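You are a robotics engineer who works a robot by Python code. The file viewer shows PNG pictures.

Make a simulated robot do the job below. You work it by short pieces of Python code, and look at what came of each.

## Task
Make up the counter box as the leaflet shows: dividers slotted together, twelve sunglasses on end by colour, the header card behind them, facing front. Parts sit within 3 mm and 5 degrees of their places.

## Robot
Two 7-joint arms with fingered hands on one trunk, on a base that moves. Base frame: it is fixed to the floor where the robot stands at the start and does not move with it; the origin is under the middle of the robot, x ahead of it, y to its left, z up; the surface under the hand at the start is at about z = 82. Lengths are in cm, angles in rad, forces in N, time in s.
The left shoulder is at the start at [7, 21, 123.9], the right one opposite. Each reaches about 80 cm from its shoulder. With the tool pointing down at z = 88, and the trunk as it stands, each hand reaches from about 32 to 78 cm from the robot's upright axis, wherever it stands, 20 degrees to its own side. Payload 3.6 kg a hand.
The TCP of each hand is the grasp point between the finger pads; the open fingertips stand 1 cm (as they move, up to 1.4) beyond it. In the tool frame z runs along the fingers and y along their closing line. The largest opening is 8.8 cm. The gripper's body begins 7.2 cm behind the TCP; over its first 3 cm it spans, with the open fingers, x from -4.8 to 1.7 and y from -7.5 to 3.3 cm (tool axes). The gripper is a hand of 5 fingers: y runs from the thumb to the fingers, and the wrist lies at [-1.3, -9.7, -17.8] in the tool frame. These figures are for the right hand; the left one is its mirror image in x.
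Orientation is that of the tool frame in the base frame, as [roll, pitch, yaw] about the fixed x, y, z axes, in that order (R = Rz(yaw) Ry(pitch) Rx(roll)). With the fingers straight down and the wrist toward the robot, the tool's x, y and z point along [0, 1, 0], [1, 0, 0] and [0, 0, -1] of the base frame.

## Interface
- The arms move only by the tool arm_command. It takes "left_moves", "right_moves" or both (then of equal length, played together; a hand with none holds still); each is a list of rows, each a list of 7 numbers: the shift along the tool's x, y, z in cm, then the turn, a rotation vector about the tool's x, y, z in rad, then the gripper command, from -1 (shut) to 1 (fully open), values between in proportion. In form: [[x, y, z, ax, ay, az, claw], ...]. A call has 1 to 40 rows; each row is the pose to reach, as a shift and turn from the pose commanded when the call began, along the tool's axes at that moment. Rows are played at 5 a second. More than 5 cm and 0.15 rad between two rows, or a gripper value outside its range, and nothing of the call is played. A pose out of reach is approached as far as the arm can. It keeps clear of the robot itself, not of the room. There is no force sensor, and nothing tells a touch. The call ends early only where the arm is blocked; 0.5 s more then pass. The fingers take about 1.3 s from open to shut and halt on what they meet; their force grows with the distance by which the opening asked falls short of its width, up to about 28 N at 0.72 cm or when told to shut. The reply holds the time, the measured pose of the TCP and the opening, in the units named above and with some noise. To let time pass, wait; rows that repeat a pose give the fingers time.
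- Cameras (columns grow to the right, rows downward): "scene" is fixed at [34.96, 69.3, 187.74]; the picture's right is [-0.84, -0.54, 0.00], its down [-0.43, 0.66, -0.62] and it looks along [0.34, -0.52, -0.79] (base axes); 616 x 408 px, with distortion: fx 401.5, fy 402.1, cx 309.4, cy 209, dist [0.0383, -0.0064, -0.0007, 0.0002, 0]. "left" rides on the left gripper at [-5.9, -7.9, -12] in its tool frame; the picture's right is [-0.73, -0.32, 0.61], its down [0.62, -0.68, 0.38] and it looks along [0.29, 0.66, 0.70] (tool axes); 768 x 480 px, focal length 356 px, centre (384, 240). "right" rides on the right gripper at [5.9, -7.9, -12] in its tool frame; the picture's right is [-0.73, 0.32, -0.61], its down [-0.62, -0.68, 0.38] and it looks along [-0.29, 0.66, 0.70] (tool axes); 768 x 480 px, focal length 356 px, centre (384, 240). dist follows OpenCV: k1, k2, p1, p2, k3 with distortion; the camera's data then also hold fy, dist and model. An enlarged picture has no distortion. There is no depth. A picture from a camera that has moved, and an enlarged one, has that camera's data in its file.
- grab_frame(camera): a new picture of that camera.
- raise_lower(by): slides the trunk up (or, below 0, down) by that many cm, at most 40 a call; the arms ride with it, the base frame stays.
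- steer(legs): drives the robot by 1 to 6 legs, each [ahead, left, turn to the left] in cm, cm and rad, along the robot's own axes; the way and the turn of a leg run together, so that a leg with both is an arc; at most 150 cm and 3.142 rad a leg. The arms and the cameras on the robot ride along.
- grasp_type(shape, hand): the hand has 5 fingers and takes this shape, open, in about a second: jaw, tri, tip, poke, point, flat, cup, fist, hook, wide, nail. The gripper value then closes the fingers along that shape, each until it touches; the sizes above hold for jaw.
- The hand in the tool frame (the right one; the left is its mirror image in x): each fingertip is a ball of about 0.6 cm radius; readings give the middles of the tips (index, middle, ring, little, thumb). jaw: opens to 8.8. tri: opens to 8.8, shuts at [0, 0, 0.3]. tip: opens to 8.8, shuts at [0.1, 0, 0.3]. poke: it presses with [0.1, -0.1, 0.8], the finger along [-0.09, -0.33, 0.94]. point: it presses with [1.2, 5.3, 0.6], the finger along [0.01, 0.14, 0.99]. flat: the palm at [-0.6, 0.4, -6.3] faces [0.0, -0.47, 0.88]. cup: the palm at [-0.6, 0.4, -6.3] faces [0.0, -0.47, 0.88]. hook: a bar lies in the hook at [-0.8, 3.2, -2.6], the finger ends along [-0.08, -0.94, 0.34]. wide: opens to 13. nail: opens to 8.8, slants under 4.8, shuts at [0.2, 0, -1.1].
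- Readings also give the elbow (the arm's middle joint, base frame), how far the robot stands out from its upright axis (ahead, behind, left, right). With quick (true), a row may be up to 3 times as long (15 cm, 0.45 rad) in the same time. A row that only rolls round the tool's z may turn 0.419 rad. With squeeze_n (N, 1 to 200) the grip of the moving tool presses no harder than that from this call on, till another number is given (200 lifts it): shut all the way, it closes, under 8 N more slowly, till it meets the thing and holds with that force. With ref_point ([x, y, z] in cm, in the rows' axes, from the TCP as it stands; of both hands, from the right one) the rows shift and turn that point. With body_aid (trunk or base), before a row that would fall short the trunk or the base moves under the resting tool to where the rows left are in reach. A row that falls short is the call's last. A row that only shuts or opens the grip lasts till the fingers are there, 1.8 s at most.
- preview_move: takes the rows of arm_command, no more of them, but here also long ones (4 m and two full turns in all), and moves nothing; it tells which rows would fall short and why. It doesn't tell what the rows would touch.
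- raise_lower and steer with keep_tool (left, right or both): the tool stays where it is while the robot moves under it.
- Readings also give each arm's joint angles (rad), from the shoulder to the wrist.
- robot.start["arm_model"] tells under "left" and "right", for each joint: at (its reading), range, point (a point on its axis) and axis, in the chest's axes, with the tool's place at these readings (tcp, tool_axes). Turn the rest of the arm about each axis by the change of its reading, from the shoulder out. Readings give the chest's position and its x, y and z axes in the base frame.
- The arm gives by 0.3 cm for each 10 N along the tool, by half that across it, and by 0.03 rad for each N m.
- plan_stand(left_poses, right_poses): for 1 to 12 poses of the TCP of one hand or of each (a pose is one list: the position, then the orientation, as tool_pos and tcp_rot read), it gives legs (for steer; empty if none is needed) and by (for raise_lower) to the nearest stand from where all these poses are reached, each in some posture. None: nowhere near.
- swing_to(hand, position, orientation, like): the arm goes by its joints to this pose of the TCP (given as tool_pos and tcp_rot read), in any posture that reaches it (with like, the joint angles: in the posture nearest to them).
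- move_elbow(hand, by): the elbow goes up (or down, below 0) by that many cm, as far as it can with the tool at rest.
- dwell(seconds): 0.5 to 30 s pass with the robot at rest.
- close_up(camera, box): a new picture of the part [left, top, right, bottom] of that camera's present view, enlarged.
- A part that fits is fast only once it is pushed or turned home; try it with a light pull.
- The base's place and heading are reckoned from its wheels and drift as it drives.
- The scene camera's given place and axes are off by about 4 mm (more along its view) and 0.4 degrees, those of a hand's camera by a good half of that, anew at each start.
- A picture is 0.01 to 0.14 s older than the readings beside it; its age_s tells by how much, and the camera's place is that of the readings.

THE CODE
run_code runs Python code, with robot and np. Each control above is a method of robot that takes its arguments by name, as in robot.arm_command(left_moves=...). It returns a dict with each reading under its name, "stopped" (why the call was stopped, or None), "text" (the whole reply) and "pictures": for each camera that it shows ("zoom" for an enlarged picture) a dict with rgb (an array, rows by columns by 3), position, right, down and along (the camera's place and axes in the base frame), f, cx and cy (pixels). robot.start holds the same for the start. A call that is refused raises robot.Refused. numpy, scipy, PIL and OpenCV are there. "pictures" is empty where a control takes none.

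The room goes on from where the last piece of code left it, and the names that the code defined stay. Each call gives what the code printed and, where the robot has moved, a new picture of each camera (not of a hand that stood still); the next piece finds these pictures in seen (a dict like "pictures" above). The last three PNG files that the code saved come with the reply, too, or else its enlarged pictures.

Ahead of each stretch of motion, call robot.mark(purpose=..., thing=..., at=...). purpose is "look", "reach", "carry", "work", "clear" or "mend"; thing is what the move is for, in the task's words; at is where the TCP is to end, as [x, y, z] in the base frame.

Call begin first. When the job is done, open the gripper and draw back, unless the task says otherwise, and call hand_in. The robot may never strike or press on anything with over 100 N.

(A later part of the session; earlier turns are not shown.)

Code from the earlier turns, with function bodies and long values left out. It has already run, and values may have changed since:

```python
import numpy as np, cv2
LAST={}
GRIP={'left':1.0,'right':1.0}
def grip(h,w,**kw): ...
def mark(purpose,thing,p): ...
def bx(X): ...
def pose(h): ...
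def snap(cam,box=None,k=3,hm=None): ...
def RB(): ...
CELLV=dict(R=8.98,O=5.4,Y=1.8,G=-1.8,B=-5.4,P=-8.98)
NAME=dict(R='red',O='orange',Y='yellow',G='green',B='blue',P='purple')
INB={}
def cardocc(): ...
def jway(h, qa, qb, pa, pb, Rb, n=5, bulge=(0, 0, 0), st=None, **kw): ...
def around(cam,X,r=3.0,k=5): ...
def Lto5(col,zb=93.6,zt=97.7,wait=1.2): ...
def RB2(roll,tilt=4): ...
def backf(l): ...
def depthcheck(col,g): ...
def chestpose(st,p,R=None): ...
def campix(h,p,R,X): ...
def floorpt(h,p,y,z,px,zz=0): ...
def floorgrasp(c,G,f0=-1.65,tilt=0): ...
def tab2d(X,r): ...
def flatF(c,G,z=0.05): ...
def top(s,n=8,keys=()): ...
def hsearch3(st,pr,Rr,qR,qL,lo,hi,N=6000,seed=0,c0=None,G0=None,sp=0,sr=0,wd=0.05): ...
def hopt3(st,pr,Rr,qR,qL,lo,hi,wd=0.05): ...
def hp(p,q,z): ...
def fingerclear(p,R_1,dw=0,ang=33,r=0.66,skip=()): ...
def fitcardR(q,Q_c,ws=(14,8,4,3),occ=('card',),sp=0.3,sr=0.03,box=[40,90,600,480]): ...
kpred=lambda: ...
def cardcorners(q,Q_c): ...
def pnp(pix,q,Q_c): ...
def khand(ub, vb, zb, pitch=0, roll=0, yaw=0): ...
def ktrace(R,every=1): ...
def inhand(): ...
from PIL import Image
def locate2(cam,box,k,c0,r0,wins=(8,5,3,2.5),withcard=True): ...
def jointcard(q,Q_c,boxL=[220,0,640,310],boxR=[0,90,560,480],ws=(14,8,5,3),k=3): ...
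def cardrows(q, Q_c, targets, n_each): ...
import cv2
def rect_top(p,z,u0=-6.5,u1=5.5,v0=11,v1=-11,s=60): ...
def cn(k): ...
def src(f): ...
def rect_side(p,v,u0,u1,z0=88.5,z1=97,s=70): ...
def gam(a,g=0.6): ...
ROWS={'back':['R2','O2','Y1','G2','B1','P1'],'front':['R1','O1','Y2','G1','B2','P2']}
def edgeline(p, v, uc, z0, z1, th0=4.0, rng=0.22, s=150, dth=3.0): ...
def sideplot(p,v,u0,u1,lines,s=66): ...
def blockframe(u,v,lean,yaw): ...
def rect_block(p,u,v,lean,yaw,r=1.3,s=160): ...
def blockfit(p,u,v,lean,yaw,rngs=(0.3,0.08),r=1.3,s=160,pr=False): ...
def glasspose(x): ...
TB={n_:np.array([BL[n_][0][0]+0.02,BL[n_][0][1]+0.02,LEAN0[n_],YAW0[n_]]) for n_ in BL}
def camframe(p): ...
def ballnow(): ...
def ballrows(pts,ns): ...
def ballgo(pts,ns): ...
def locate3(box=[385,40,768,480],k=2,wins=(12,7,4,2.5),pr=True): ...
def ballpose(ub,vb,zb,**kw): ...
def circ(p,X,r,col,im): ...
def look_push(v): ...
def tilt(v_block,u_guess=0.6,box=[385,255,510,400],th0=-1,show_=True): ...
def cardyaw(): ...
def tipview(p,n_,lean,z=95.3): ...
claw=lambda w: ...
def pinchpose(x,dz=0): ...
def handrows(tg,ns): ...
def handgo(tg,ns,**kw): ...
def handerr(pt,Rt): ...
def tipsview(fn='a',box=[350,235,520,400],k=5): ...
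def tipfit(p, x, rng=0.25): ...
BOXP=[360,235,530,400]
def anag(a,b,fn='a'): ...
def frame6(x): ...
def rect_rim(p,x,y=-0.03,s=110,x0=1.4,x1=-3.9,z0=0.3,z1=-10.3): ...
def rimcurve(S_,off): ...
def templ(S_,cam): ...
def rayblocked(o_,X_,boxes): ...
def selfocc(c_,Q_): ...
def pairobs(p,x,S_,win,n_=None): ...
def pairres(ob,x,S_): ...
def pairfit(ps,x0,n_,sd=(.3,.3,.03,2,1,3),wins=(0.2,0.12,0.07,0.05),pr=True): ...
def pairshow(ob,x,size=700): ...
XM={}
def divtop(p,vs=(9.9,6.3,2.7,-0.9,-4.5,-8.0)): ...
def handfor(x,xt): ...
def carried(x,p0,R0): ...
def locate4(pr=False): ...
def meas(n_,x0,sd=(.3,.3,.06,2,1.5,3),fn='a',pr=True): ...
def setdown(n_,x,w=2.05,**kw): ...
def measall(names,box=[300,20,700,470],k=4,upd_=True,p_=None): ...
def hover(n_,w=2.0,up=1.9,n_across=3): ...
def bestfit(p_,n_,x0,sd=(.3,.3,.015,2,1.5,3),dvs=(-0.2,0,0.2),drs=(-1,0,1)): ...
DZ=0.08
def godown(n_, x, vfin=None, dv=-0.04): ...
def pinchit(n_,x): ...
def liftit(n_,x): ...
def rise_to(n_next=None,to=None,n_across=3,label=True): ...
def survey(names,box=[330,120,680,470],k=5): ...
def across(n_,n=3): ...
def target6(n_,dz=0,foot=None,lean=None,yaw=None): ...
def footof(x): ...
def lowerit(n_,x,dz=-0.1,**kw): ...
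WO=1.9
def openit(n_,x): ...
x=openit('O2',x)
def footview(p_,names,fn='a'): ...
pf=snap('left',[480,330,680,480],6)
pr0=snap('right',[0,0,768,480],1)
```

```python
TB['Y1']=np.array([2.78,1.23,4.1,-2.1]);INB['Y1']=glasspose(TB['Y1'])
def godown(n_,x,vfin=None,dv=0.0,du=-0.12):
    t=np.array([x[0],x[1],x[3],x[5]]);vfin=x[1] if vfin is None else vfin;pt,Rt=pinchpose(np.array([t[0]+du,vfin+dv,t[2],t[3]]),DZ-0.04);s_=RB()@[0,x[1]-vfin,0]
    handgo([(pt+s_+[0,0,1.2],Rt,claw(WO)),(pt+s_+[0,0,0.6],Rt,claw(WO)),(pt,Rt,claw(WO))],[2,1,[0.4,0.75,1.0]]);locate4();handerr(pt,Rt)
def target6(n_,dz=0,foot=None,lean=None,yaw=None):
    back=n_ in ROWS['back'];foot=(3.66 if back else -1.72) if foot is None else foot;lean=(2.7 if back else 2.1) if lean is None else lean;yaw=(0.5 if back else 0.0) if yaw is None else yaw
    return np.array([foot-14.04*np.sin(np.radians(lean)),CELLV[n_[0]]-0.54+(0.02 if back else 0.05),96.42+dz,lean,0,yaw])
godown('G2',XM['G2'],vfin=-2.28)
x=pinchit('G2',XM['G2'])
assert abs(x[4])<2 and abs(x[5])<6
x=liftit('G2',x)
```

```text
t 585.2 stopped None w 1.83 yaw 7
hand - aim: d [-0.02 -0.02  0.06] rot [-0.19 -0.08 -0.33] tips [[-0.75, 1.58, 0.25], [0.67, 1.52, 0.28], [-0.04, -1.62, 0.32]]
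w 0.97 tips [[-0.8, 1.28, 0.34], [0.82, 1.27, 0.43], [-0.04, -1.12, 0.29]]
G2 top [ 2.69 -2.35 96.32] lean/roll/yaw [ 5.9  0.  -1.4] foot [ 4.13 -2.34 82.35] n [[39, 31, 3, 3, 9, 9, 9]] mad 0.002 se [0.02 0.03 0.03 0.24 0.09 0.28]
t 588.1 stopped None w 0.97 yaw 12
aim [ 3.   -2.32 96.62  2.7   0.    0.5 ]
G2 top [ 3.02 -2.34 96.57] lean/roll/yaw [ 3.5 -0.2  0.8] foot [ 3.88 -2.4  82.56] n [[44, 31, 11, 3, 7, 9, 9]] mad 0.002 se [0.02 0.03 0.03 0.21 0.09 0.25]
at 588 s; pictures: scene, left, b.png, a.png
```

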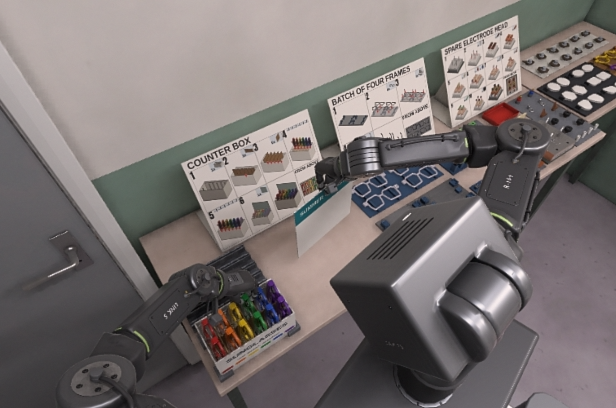

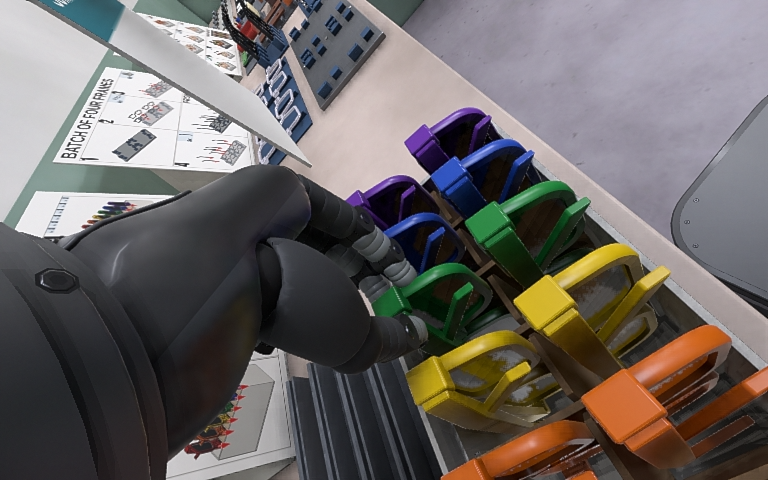

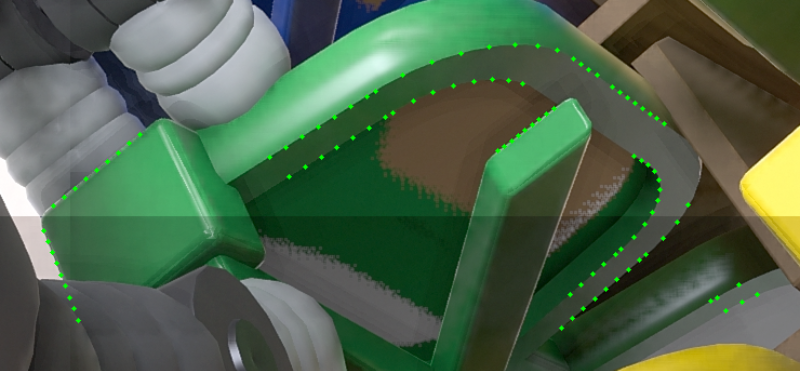

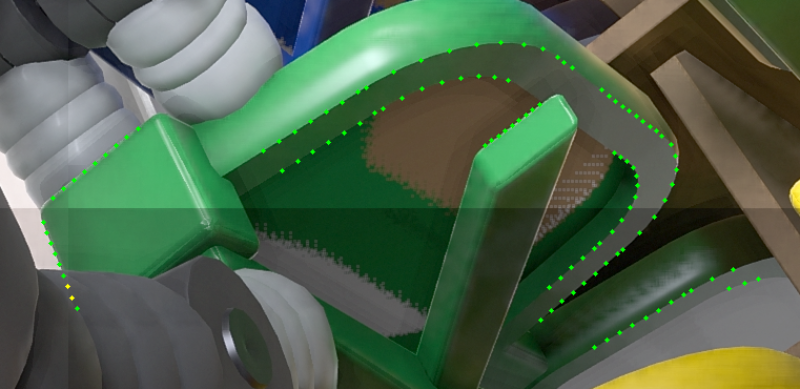

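```python
def finish(n_,x,zfloor,**kw):
    x,zc=lowerit(n_,x,dz=min(zfloor,96.42)-96.42-0.08,**kw);f=footof(x);ft=footof(target6(n_));e=f-ft;print('foot error',e[:2].round(2))
    if -0.16<e[0]<0.13 and abs(e[1])<0.15 and abs(x[5])<2.2:
        p0,R0=pose('left');d=x[2]-(min(zfloor,96.42)-0.07)
        if d>0.03: handgo([(p0-[0,0,d],R0,-1)],[1])
        x[2]=96.3;return openit(n_,x),True
    return x,False
x,done=finish('G2',x,96.34,foot=3.62);print(done)
```

```text
t 588.9 stopped None w 0.97 yaw 12
carried z 96.35; set down: G2 top [ 3.01 -2.35 96.35] lean/roll/yaw [2.6 0.3 0.4] foot [ 3.66 -2.28 82.32] n [[40, 31, 2, 2, 9, 9, 9]] mad 0.002 se [0.02 0.03 0.03 0.23 0.09 0.26]
foot error [-0.    0.04]
t 589.4 stopped None w 0.97 yaw 8
let go  : G2 top [ 2.9  -2.24 96.41] lean/roll/yaw [ 3.3 -0.1  0.6] foot [ 3.71 -2.26 82.4 ] n [[38, 29, 2, 2, 9, 9, 9]] mad 0.003 se [0.02 0.01 0.01 0.23 0.08 0.26]
total 3.4 deg w 1.85 yaw 8
True
at 590 s; pictures: scene, left, a.png
```

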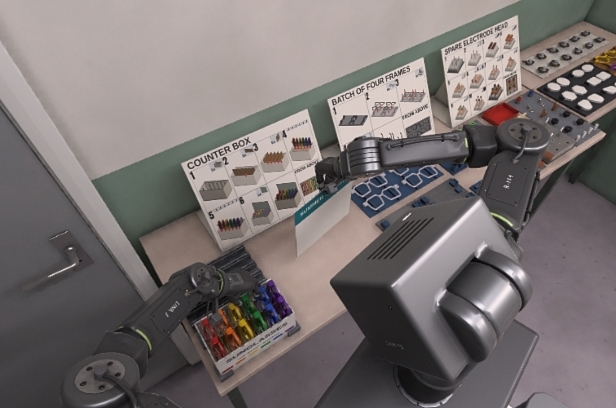

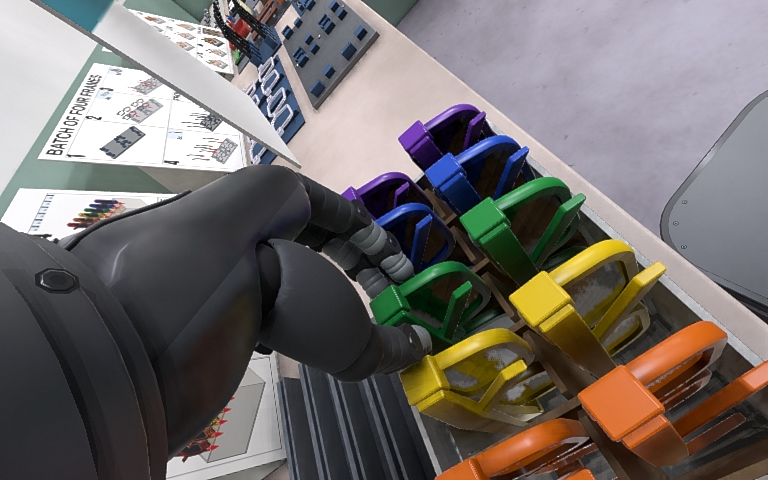

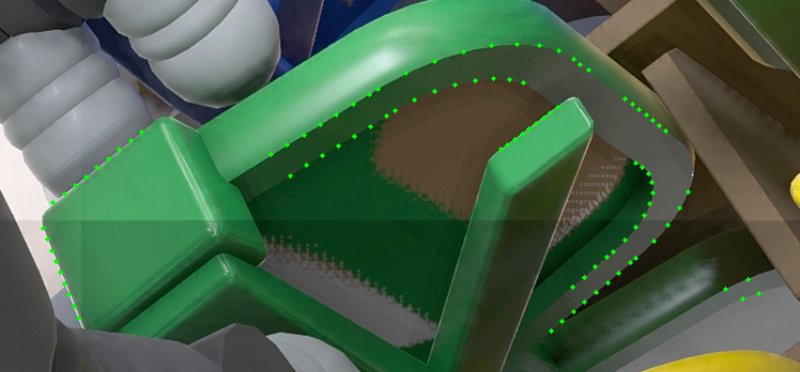

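```python
def rise_to(n_next=None,cur=None,n_across=3,extra=None):
    p0,R0=pose('left');S_=lambda dv,dz:p0+RB()@[0,dv,dz];sh=float(np.clip(TB[cur][1]+0.22-bx(p0)[1],-0.08,0.15));print('shift %.2f'%sh)
    tg=[(S_(0.75*sh,0.1),R0,GRIP['left']),(S_(sh,0.95),R0,GRIP['left']),(S_(sh,2.1),R0,GRIP['left'])];ns=[1,5,2]
    if n_next:
        pt,Rt=pinchpose(TB[n_next],1.9+DZ);tg+=[(pt+[0,0,0.3],Rt,GRIP['left']),(pt,Rt,GRIP['left'])];ns+=[n_across,1]
        mark('mend','%s %s sunglasses (leaning or turned to about 5 degrees or more)'%('back' if n_next in ROWS['back'] else 'front',NAME[n_next[0]]),pinchpose(TB[n_next])[0])
    if extra: tg+=extra[0];ns+=extra[1]
    handgo(tg,ns);locate4()
    if n_next: handerr(pt,Rt)
def survey(names,box=[330,120,700,480],k=4,keep=()):
    p_=snap('left',box,k)
    for n_ in names:
        t=TB[n_];x,ob=bestfit(p_,n_,[t[0]+.02,t[1]+.02,96.42,t[2],0,t[3]],dvs=(-0.15,0,0.15,0.35),drs=(-1.2,0))
        if n_ not in keep: XM[n_]=x;TB[n_]=np.array([x[0]-0.02,x[1]-0.02,x[3],x[5]]);INB[n_]=glasspose(TB[n_])
    return p_
rise_to('B1','G2');p_=survey(['Y1','G2','B1','P1'],keep=('Y1','G2'))
pf=snap('left',[480,330,680,480],6);footview(pf,['Y1','G2'])
```

```text
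shift 0.07
t 593.2 stopped None w 1.71 yaw 9
hand - aim: d [0.01 0.16 0.14] rot [-0.27 -0.04  0.38] tips [[-0.85, 1.64, 0.31], [0.72, 1.6, 0.33], [0.03, -1.56, 0.29]]
Y1 top [ 2.88  1.21 96.42] lean/roll/yaw [ 3.2 -0.1 -2.2] foot [ 3.66  1.18 82.4 ] n [[43, 45, 10, 11, 1, 9, 9]] mad 0.009 se [0.03 0.01 0.01 0.48 0.06 0.13]
G2 top [ 2.95 -2.23 96.42] lean/roll/yaw [ 2.9 -0.1  0.8] foot [ 3.66 -2.26 82.4 ] n [[32, 26, 5, 7, 9, 9, 9]] mad 0.003 se [0.01 0.01 0.01 0.24 0.06 0.22]
B1 top [ 2.69 -5.82 96.42] lean/roll/yaw [ 5.8 -0.3 -1. ] foot [ 4.11 -5.89 82.45] n [[36, 26, 9, 4, 6, 9, 9]] mad 0.003 se [0.01 0.01 0.01 0.24 0.07 0.25]
P1 top [ 2.8  -9.52 96.42] lean/roll/yaw [ 4.1 -0.3 -2.1] foot [ 3.8  -9.59 82.42] n [[25, 24, 1, 0, 5, 6, 9]] mad 0.003 se [0.02 0.02 0.01 0.29 0.17 0.35]
at 593 s; pictures: scene, left, a.png
```

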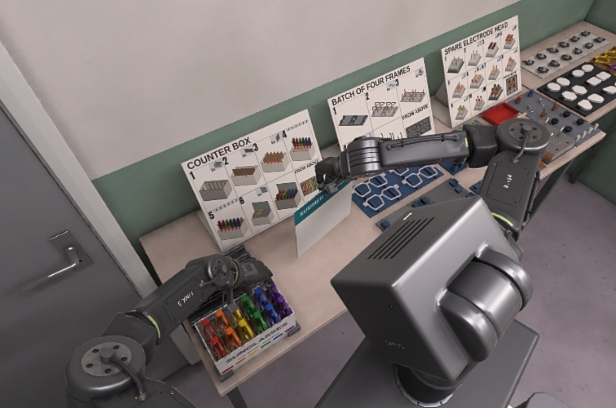

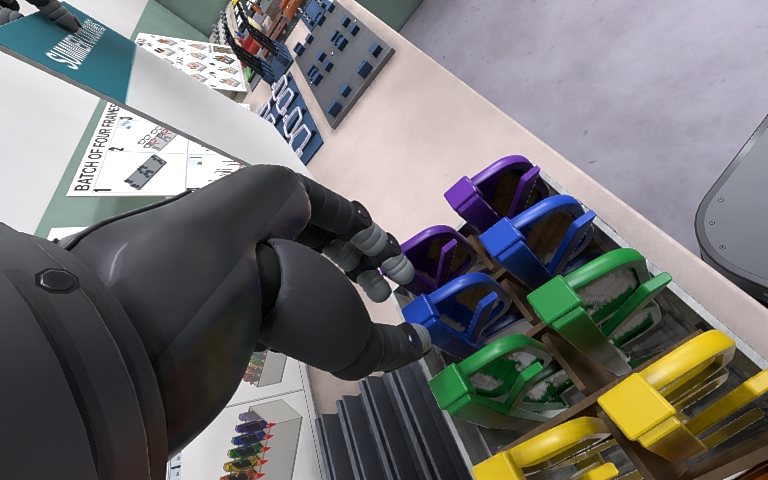

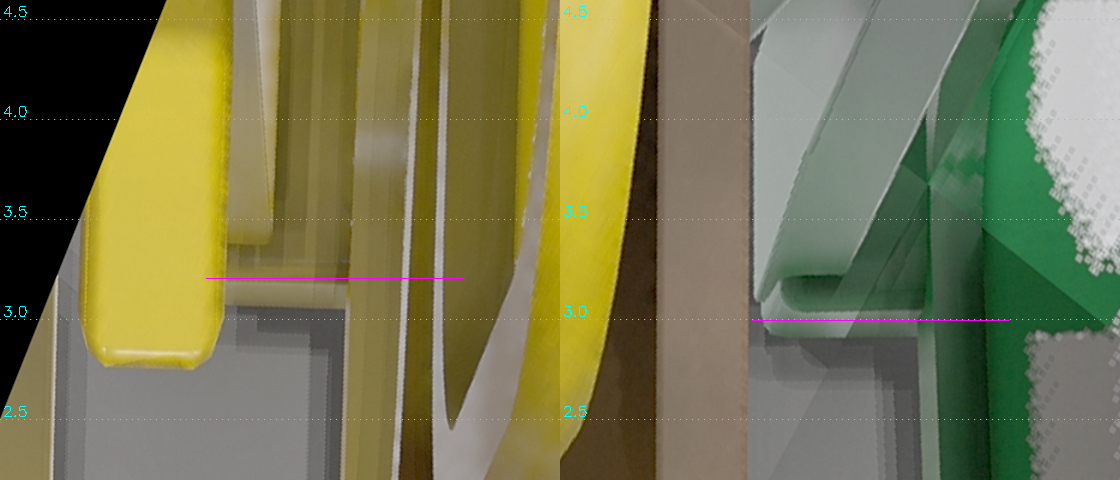

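```python
godown('B1',XM['B1'],vfin=-5.88)
x=pinchit('B1',XM['B1']);zf=x[2]
assert abs(x[4])<2 and abs(x[5])<6
def liftit(n_,x,lead=0.5):
    xt=target6(n_,0.2+x[2]-96.42);xt[3]-=lead;pt,Rt=handfor(x,xt);p0,R0=pose('left')
    handgo([(p0+[0,0,0.2],R0,-1),(pt,Rt,-1)],[1,3]);locate4();xp=carried(x,p0,R0);print('aim',xt.round(2));return meas(n_,xp)
x=liftit('B1',x)
x,done=finish('B1',x,zf,foot=3.64);print(done)
```

```text
t 594.8 stopped None w 1.7 yaw 9
hand - aim: d [-0.01 -0.14 -0.04] rot [ 0.23  0.05 -0.2 ] tips [[-0.85, 1.64, 0.31], [0.73, 1.54, 0.34], [0.03, -1.56, 0.29]]
w 1.25 tips [[-0.74, 1.2, 0.37], [0.67, 1.18, 0.28], [0.07, -1.31, 0.25]]
B1 top [ 2.71 -6.15 96.33] lean/roll/yaw [ 5.8  0.6 -1.1] foot [ 4.12 -6.   82.37] n [[39, 32, 5, 6, 9, 9, 9]] mad 0.002 se [0.02 0.03 0.03 0.23 0.09 0.26]
t 597.4 stopped None w 1.26 yaw 9
aim [ 3.   -5.92 96.53  2.2   0.    0.5 ]
B1 top [ 3.01 -5.77 96.53] lean/roll/yaw [ 3.1 -0.2  0.7] foot [ 3.78 -5.81 82.51] n [[44, 31, 2, 3, 9, 9, 9]] mad 0.002 se [0.02 0.03 0.03 0.22 0.09 0.26]
t 598.6 stopped None w 1.26 yaw 9
carried z 96.29; set down: B1 top [ 2.92 -5.99 96.31] lean/roll/yaw [ 3.3 -0.2  0.5] foot [ 3.74 -6.04 82.3 ] n [[39, 31, 4, 4, 9, 9, 9]] mad 0.002 se [0.02 0.03 0.03 0.23 0.09 0.26]
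foot error [ 0.08 -0.12]
t 598.8 stopped None w 1.28 yaw 9
let go  : B1 top [ 2.83 -5.93 96.41] lean/roll/yaw [ 4.1 -0.4  0.1] foot [ 3.82 -6.02 82.41] n [[38, 30, 4, 4, 9, 9, 9]] mad 0.004 se [0.02 0.02 0.01 0.22 0.07 0.28]
total 4.1 deg w 1.76 yaw 9
True
at 600 s; pictures: scene, left, b.png, a.png
```

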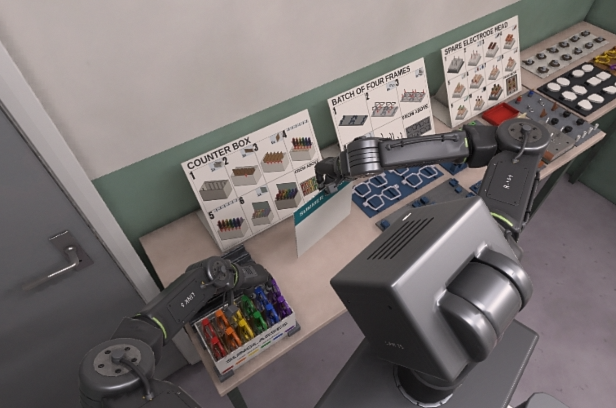

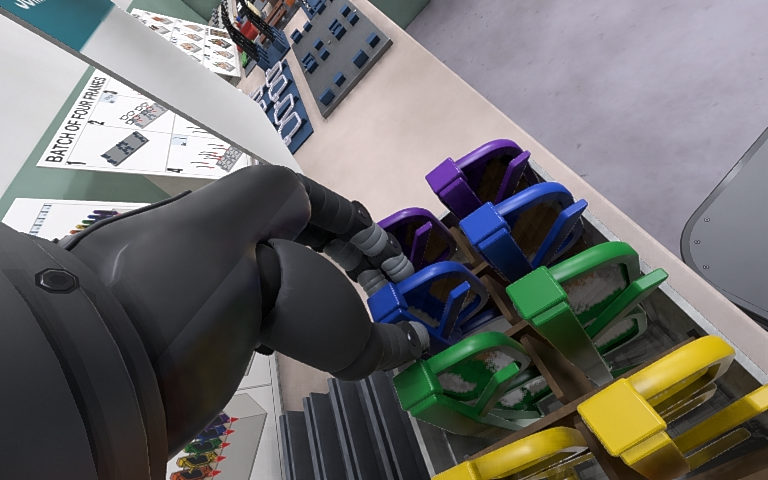

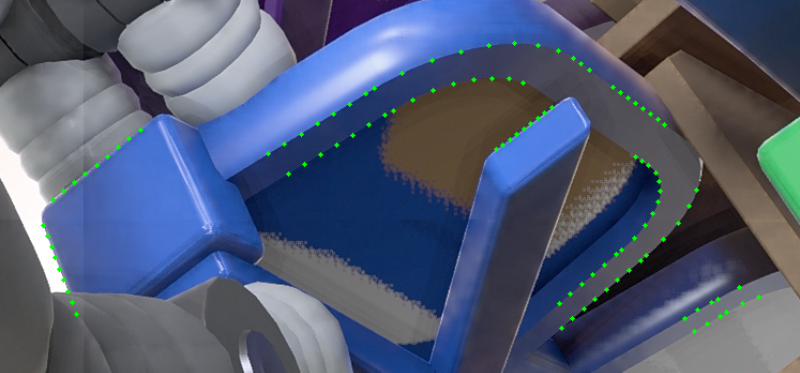

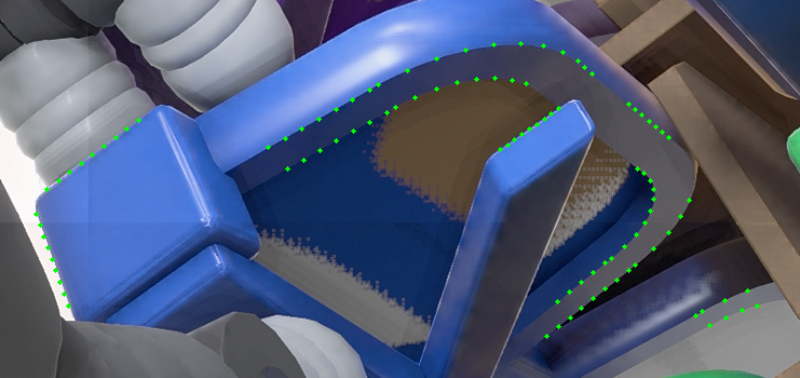

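```python
def rise_far(n_next,cur):
    p0,R0=pose('left');S_=lambda dv,dz:p0+RB()@[0,dv,dz];sh=float(np.clip(TB[cur][1]+0.22-bx(p0)[1],-0.08,0.15));print('shift %.2f'%sh)
    pt,Rt=pinchpose(TB[n_next],1.9+DZ);g=GRIP['left']
    mark('mend','%s %s sunglasses (leaning or turned to about 5 degrees or more)'%('back' if n_next in ROWS['back'] else 'front',NAME[n_next[0]]),pinchpose(TB[n_next])[0])
    handgo([(S_(0.75*sh,0.1),R0,g),(S_(sh,0.95),R0,g),(S_(sh+0.1,2.7),R0,g),(pt+[0,0,0.9],Rt,g),(pt,Rt,g)],[1,5,2,[0.08,0.25,0.46,0.67,0.85,0.97],2]);locate4(True);handerr(pt,Rt)
rise_far('R1','B1');p_=survey(['R1','O1','Y2'],box=[330,120,600,420],k=5)
pSn=snap('scene',[185,262,308,385],6)
for n_ in ('Y1','G2','B1','P1','G1','B2','P2'):
    x_,a0,res=blockfit(pSn,*TB[n_],rngs=(0.15,0.06));print(n_,x_.round(2),(x_-TB[n_]).round(2))
Image.fromarray(rect_top(pSn,96.42,u0=-7,u1=4.8,v0=11,v1=-11,s=70)).save('/tmp/a.png')
```

```text
shift -0.02
t 603.5 stopped None w 1.87 yaw 7
edges ['boxF1', 'boxF1', 'boxF2', 'boxF2', 'boxB2', 'boxL0', 'boxL0'] rms 0.71 d [ 0.06 -0.05  0.04] [-0.22 -0.13 -0.07] ball [-2.81  8.84 97.65]
hand - aim: d [ 0.06 -0.07  0.  ] rot [ 0.33  0.01 -0.06] tips [[-0.72, 1.46, 0.38], [0.68, 1.47, 0.34], [0.11, -1.59, 0.26]]
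R1 top [-2.48  8.57 96.42] lean/roll/yaw [ 5.  -0.   0.3] foot [-1.24  8.56 82.43] n [[32, 26, 11, 12, 7, 9, 9]] mad 0.002 se [0.01 0.01 0.01 0.23 0.06 0.2 ]
O1 top [-2.33  4.81 96.42] lean/roll/yaw [3.9 0.2 4.6] foot [-1.37  4.85 82.41] n [[24, 30, 1, 0, 4, 7, 9]] mad 0.002 se [0.02 0.02 0.01 0.29 0.14 0.38]
Y2 top [-2.35  1.44 96.42] lean/roll/yaw [4.  0.4 3.8] foot [-1.39  1.53 82.41] n [[25, 23, 0, 0, 2, 5, 9]] mad 0.002 se [0.02 0.02 0.01 0.3  0.43 0.49]
Y1 [ 2.79  1.19  4.1  -1.95] [ 0.01 -0.04  0.    0.15]
G2 [ 2.9  -2.3   3.33 -0.35] [ 0.03 -0.05  0.   -0.9 ]
B1 [ 2.92 -6.05  4.06 -0.7 ] [ 0.11 -0.1   0.   -0.8 ]
P1 [ 2.76 -9.51  4.1  -1.56] [-0.02  0.03  0.    0.5 ]
G1 [-2.53 -2.55  4.7  -2.07] [ 0.01 -0.09  0.    0.65]
B2 [-2.49 -6.    4.55 -1.88] [ 0.03 -0.06  0.   -0.1 ]
P2 [-2.38 -9.38  2.77 -2.07] [ 0.05 -0.05  0.   -0.65]
at 603 s; pictures: scene, left, a.png
```

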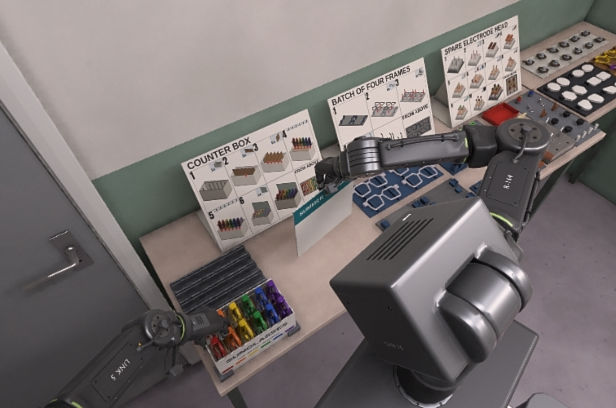

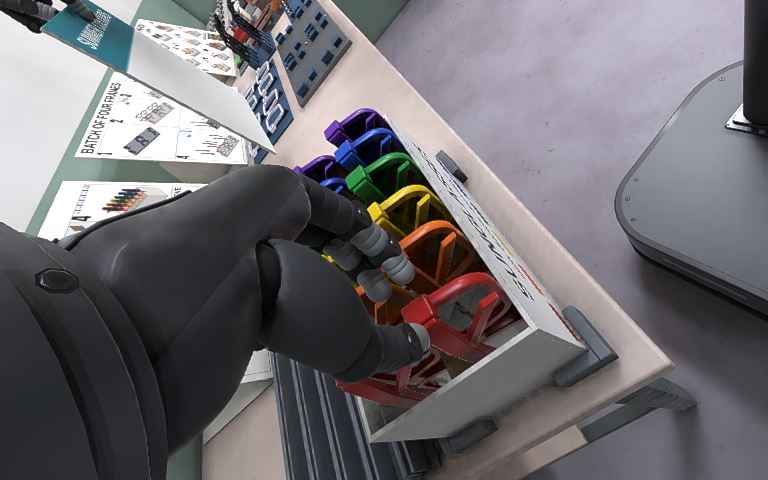

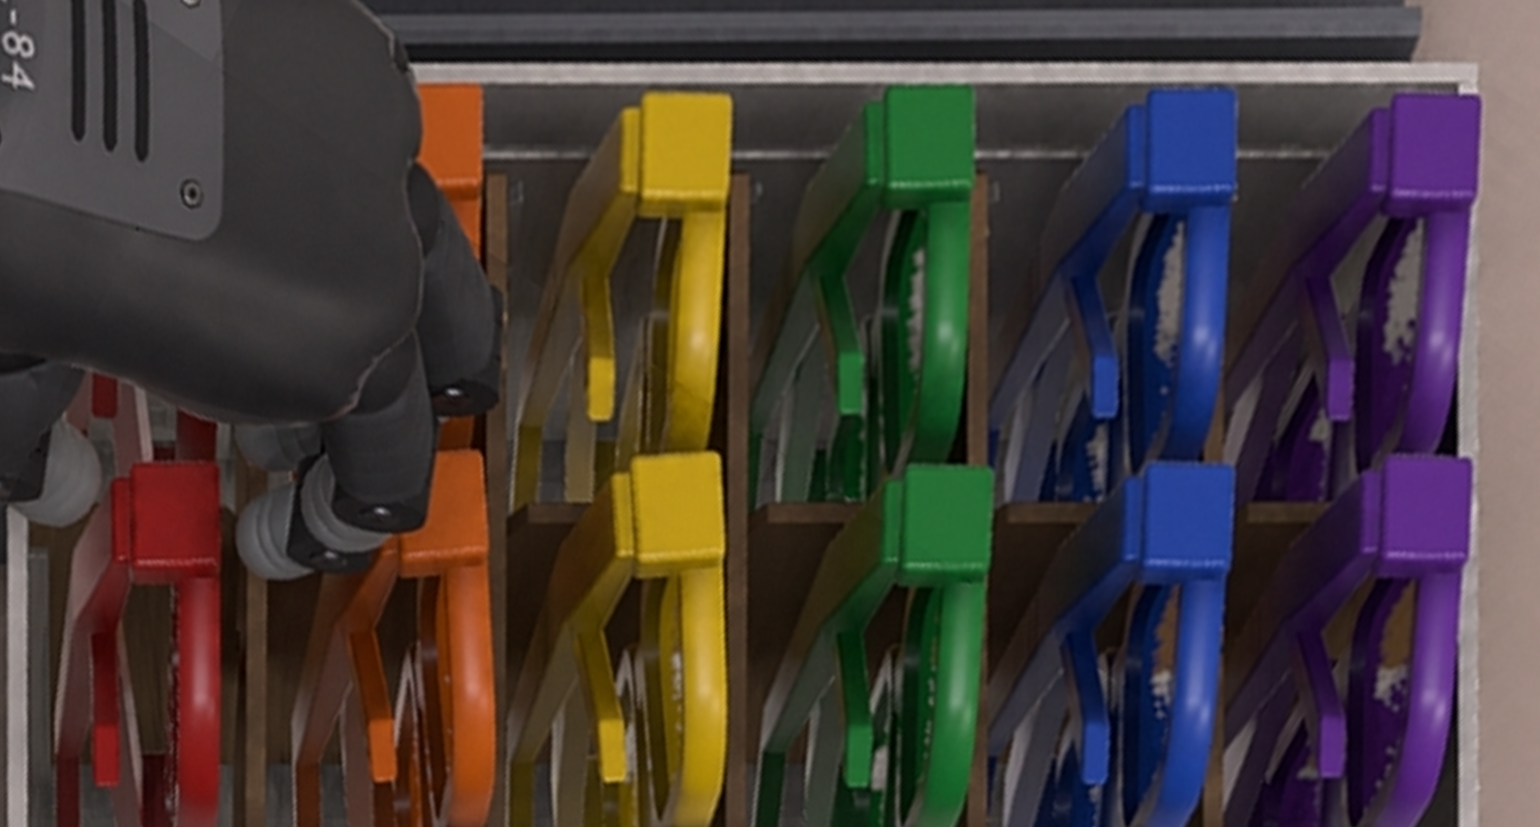

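```python
godown('R1',XM['R1'],vfin=8.55)
x=pinchit('R1',XM['R1']);zf=x[2]
assert abs(x[4])<2 and abs(x[5])<6
x=liftit('R1',x)
x,done=finish('R1',x,zf,foot=-1.75);print(done)
```

```text
t 605.0 stopped None w 1.87 yaw 7
hand - aim: d [0.04 0.11 0.09] rot [0.01 0.01 0.04] tips [[-0.72, 1.46, 0.38], [0.68, 1.47, 0.34], [0.11, -1.59, 0.26]]
w 1.24 tips [[-0.74, 1.23, 0.3], [0.7, 1.31, 0.33], [0.04, -1.12, 0.27]]
R1 top [-2.47  8.66 96.37] lean/roll/yaw [ 5.1 -0.9 -1.2] foot [-1.23  8.44 82.39] n [[38, 30, 10, 11, 8, 9, 9]] mad 0.001 se [0.02 0.02 0.03 0.24 0.08 0.23]
t 607.7 stopped None w 1.22 yaw 7
aim [-2.23  8.47 96.57  1.6   0.    0.  ]
R1 top [-2.2   8.43 96.54] lean/roll/yaw [ 2.4 -0.1 -0.4] foot [-1.62  8.4  82.51] n [[45, 31, 11, 12, 7, 9, 9]] mad 0.002 se [0.02 0.02 0.03 0.22 0.08 0.22]
t 608.6 stopped None w 1.21 yaw 11
carried z 96.33; set down: R1 top [-2.29  8.46 96.34] lean/roll/yaw [ 2.3 -0.3  0.1] foot [-1.73  8.39 82.31] n [[37, 30, 10, 11, 9, 9, 9]] mad 0.002 se [0.02 0.02 0.03 0.24 0.08 0.22]
foot error [-0.01 -0.08]
t 608.8 stopped None w 1.21 yaw 11
let go  : R1 top [-2.35  8.46 96.41] lean/roll/yaw [ 2.7 -0.3 -1. ] foot [-1.69  8.39 82.39] n [[36, 29, 10, 11, 9, 9, 9]] mad 0.004 se [0.01 0.01 0.01 0.24 0.06 0.24]
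total 2.9 deg w 1.78 yaw 11
True
at 610 s; pictures: scene, left, b.png, a.png
```

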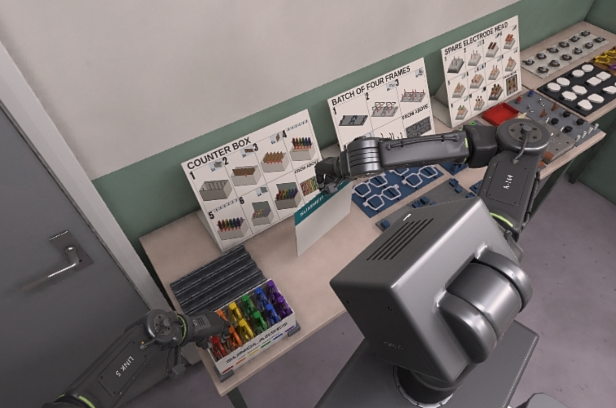

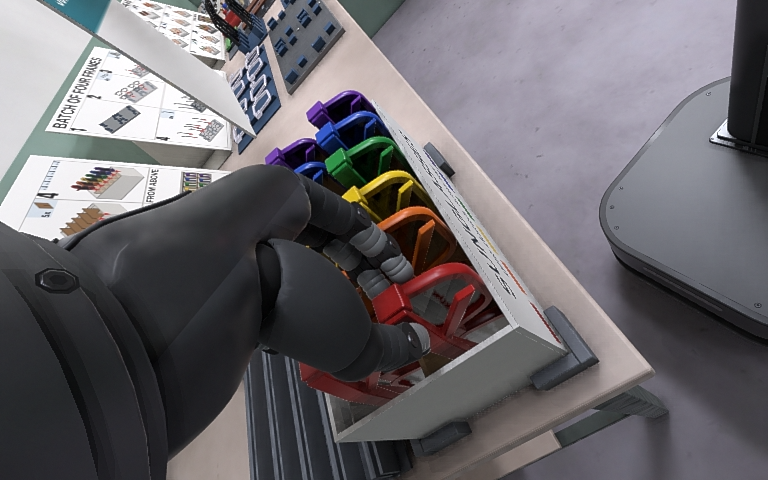

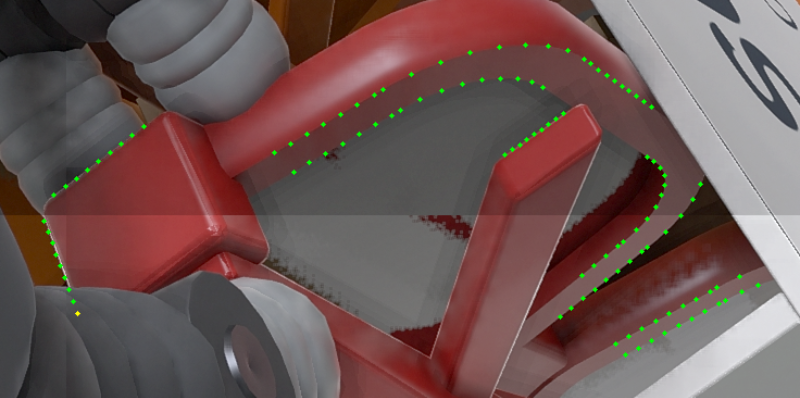

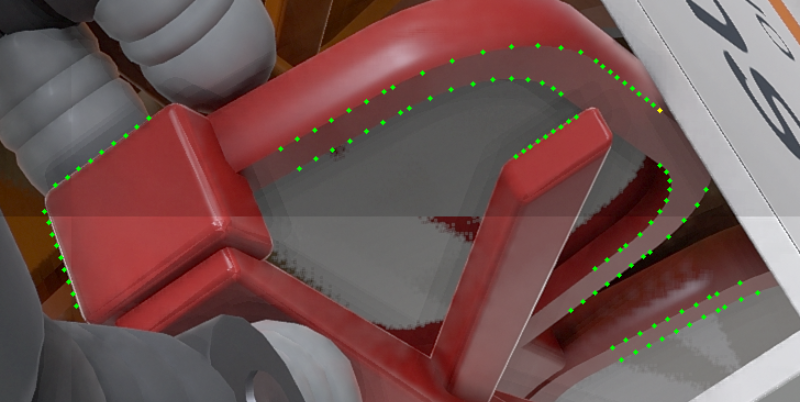

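```python
rise_to('O1','R1');p_=survey(['R1','O1','Y2'],box=[330,150,620,460],k=5,keep=('R1',));tipsview()
```

```text
shift 0.00
t 613.4 stopped None w 1.77 yaw 12
hand - aim: d [-0.02  0.03 -0.06] rot [-0.12 -0.16  0.22] tips [[-0.7, 1.55, 0.27], [0.69, 1.66, 0.33], [0.13, -1.64, 0.23]]
R1 top [-2.37  8.42 96.42] lean/roll/yaw [ 2.9 -0.2 -1.4] foot [-1.65  8.37 82.39] n [[26, 32, 1, 1, 9, 9, 9]] mad 0.005 se [0.01 0.01 0.01 0.24 0.12 0.25]
O1 top [-2.35  4.76 96.42] lean/roll/yaw [4.3 0.2 3.8] foot [-1.29  4.81 82.42] n [[38, 27, 11, 12, 7, 9, 9]] mad 0.002 se [0.01 0.01 0.01 0.23 0.05 0.2 ]
Y2 top [-2.34  1.42 96.42] lean/roll/yaw [3.7 0.1 3.4] foot [-1.43  1.44 82.41] n [[24, 25, 0, 1, 7, 4, 9]] mad 0.002 se [0.02 0.02 0.01 0.24 0.16 0.34]
at 613 s; pictures: scene, left, a.png
```

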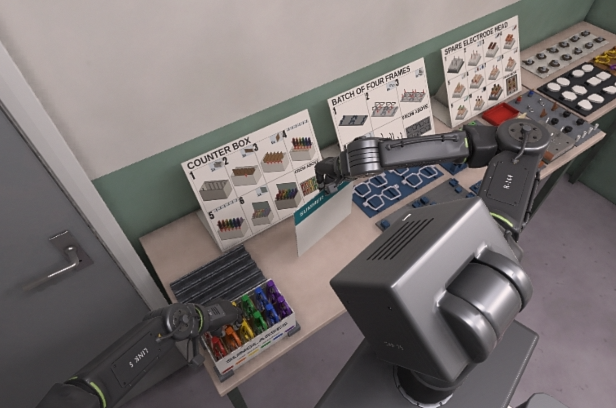

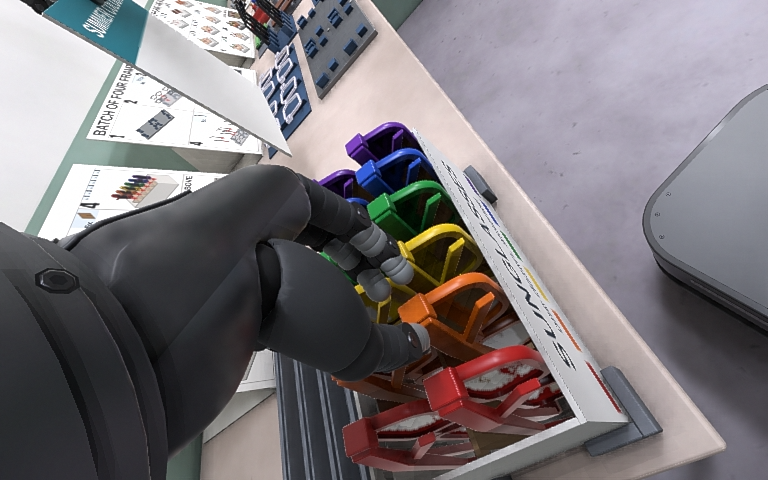

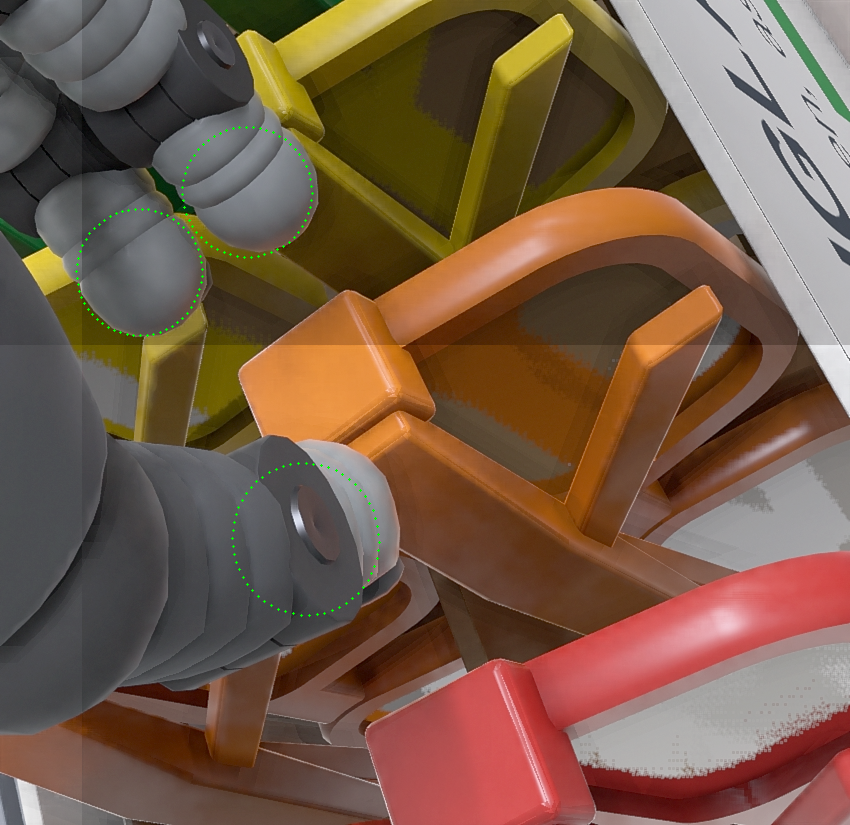

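```python
godown('O1',XM['O1'],vfin=4.90,dv=0.02)
x=pinchit('O1',XM['O1']);zf=x[2]
assert abs(x[4])<2 and abs(x[5])<7
x=liftit('O1',x)
x,done=finish('O1',x,zf,foot=-1.75);print(done)
```

```text
t 615.0 stopped None w 1.77 yaw 12
hand - aim: d [ 0.02 -0.08  0.  ] rot [ 0.28  0.04 -0.12] tips [[-0.7, 1.55, 0.27], [0.69, 1.66, 0.33], [0.13, -1.64, 0.23]]
w 1.27 tips [[-0.7, 1.33, 0.33], [0.82, 1.34, 0.29], [0.03, -1.24, 0.23]]
O1 top [-2.32  4.8  96.35] lean/roll/yaw [4.2 0.  4.3] foot [-1.3   4.8  82.35] n [[40, 32, 10, 11, 9, 9, 9]] mad 0.002 se [0.02 0.02 0.03 0.23 0.08 0.22]
t 617.7 stopped None w 1.26 yaw 7
aim [-2.23  4.91 96.55  1.6   0.    0.  ]
O1 top [-2.2   4.91 96.51] lean/roll/yaw [ 2.3  0.1 -0. ] foot [-1.64  4.93 82.48] n [[43, 31, 2, 3, 9, 9, 9]] mad 0.001 se [0.02 0.03 0.03 0.21 0.09 0.24]
t 618.7 stopped None w 1.26 yaw 12
carried z 96.30; set down: O1 top [-2.27  4.93 96.3 ] lean/roll/yaw [ 2.3  0.1 -0. ] foot [-1.7   4.95 82.27] n [[36, 31, 2, 2, 9, 9, 9]] mad 0.001 se [0.02 0.03 0.03 0.23 0.09 0.25]
foot error [0.02 0.04]
let go  : O1 top [-2.35  5.02 96.41] lean/roll/yaw [ 2.8 -0.2 -0.5] foot [-1.67  4.96 82.39] n [[36, 30, 2, 2, 9, 9, 9]] mad 0.004 se [0.02 0.01 0.01 0.27 0.08 0.25]
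total 2.8 deg w 1.84 yaw 12
True
at 620 s; pictures: scene, left, b.png, a.png
```

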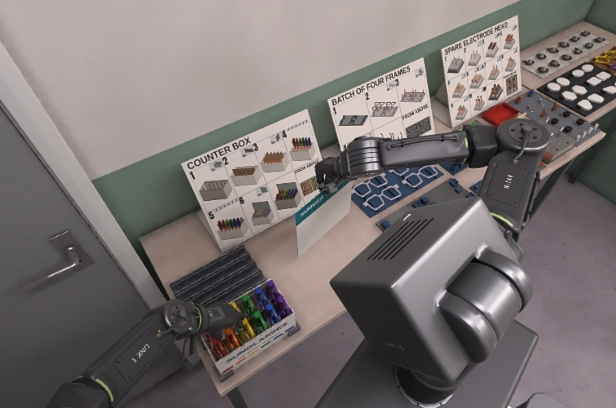

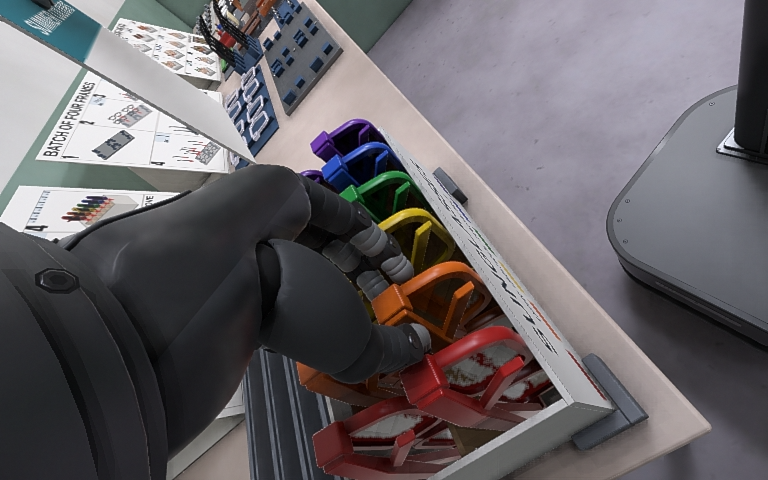

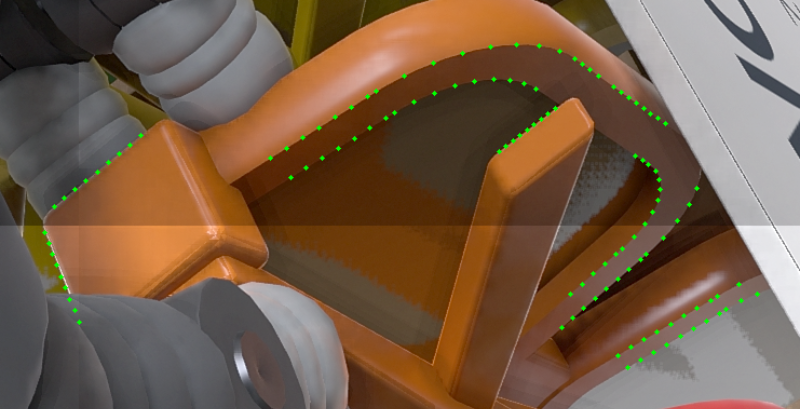

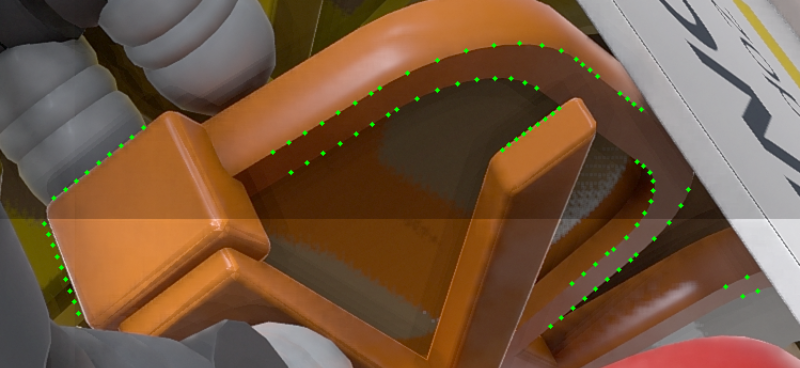

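```python
TB['O1'][1]=4.93;INB['O1']=glasspose(TB['O1'])
rise_to('Y2','O1');p_=survey(['R1','O1','Y2','G1'],box=[330,150,680,480],k=5,keep=('R1','O1'));tipsview()
```

```text
shift 0.01
t 623.2 stopped None w 1.89 yaw 9
hand - aim: d [-0.04 -0.01 -0.08] rot [-0.28  0.28 -0.12] tips [[-0.67, 1.63, 0.48], [0.87, 1.53, 0.32], [-0.02, -1.59, 0.32]]
R1 top [-2.41  8.36 96.42] lean/roll/yaw [ 2.9 -0.3 -2. ] foot [-1.7  8.3 82.4] n [[37, 47, 10, 11, 1, 9, 0]] mad 0.006 se [0.03 0.01 0.01 0.63 0.05 0.17]
O1 top [-2.4   4.95 96.41] lean/roll/yaw [ 3.6 -0.  -0.4] foot [-1.51  4.94 82.4 ] n [[26, 29, 0, 2, 9, 9, 9]] mad 0.005 se [0.01 0.01 0.01 0.29 0.14 0.29]
Y2 top [-2.53  1.42 96.42] lean/roll/yaw [ 5.2 -0.4 -1.9] foot [-1.27  1.31 82.43] n [[32, 24, 11, 12, 7, 9, 9]] mad 0.002 se [0.02 0.01 0.01 0.31 0.06 0.2 ]
G1 top [-2.53 -2.41 96.42] lean/roll/yaw [ 5.  -1.2 -2. ] foot [-1.3  -2.7  82.44] n [[25, 35, 1, 1, 6, 7, 9]] mad 0.003 se [0.02 0.02 0.01 0.23 0.1  0.34]
at 623 s; pictures: scene, left, a.png
```

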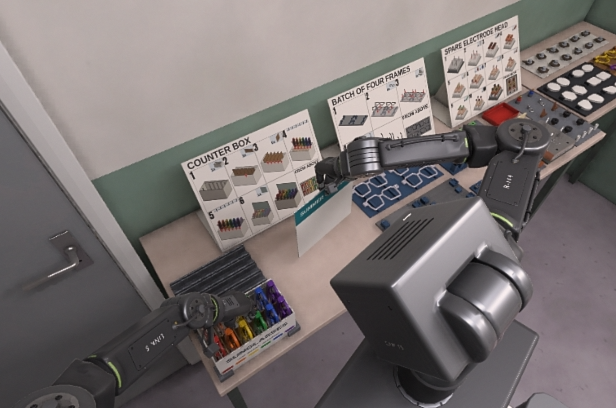

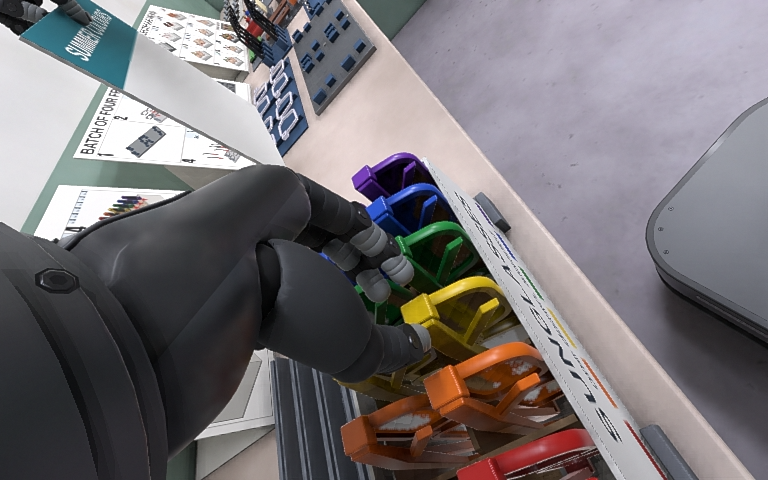

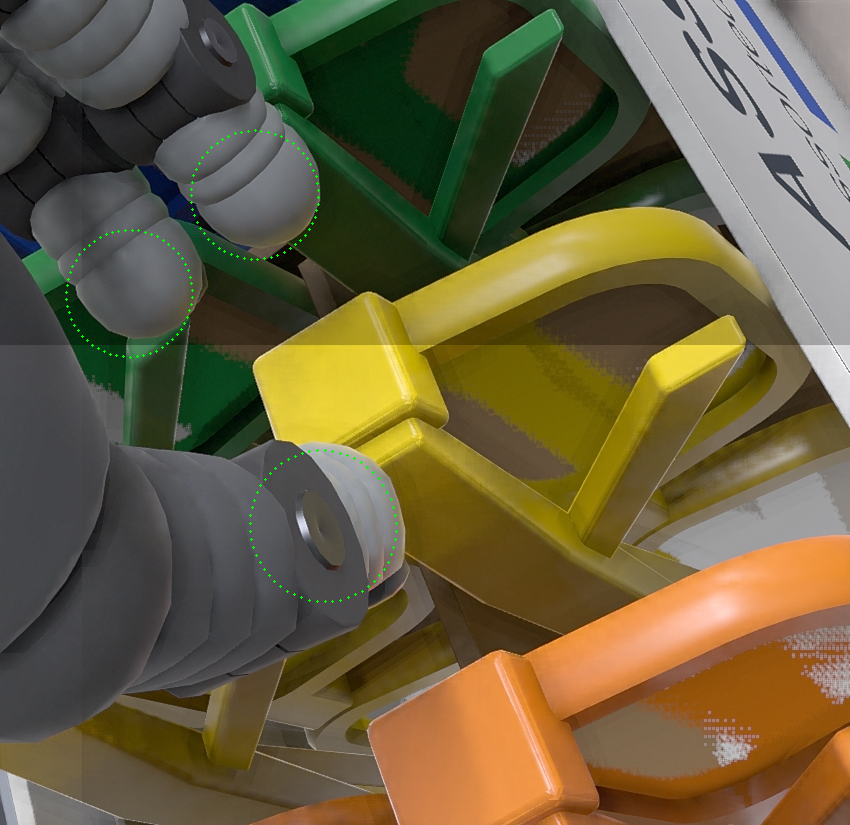

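```python
godown('Y2',XM['Y2'],vfin=1.34)
x=pinchit('Y2',XM['Y2']);zf=x[2]
assert abs(x[4])<2 and abs(x[5])<7
x=liftit('Y2',x)
x,done=finish('Y2',x,zf,foot=-1.76);print(done)
```

```text
t 624.7 stopped None w 1.89 yaw 9
hand - aim: d [0.05 0.02 0.09] rot [0.13 0.14 0.1 ] tips [[-0.67, 1.63, 0.48], [0.87, 1.53, 0.32], [-0.02, -1.59, 0.32]]
w 1.13 tips [[-0.74, 1.22, 0.49], [0.68, 1.18, 0.36], [0.01, -1.17, 0.22]]
Y2 top [-2.49  1.35 96.29] lean/roll/yaw [ 5.2 -0.1 -3.9] foot [-1.22  1.32 82.31] n [[36, 30, 3, 2, 8, 9, 9]] mad 0.002 se [0.02 0.03 0.03 0.24 0.1  0.24]
t 627.3 stopped None w 1.06 yaw 9
aim [-2.23  1.31 96.49  1.6   0.    0.  ]
Y2 top [-2.31  1.42 96.5 ] lean/roll/yaw [2.7 0.1 0.7] foot [-1.66  1.44 82.47] n [[39, 30, 11, 4, 9, 9, 9]] mad 0.001 se [0.02 0.02 0.03 0.23 0.08 0.22]
t 628.6 stopped None w 1.06 yaw 9
carried z 96.32; set down: Y2 top [-2.23  1.41 96.33] lean/roll/yaw [1.9 0.  0.1] foot [-1.76  1.42 82.3 ] n [[39, 30, 3, 3, 8, 9, 9]] mad 0.001 se [0.02 0.02 0.03 0.23 0.09 0.24]
foot error [-0.04  0.11]
t 629.1 stopped None w 1.06 yaw 9
let go  : Y2 top [-2.31  1.45 96.42] lean/roll/yaw [2.3 0.  0.2] foot [-1.74  1.46 82.39] n [[36, 30, 3, 3, 9, 9, 9]] mad 0.002 se [0.01 0.01 0.01 0.19 0.07 0.23]
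total 2.3 deg w 1.83 yaw 9
True
at 630 s; pictures: scene, left, b.png, a.png
```

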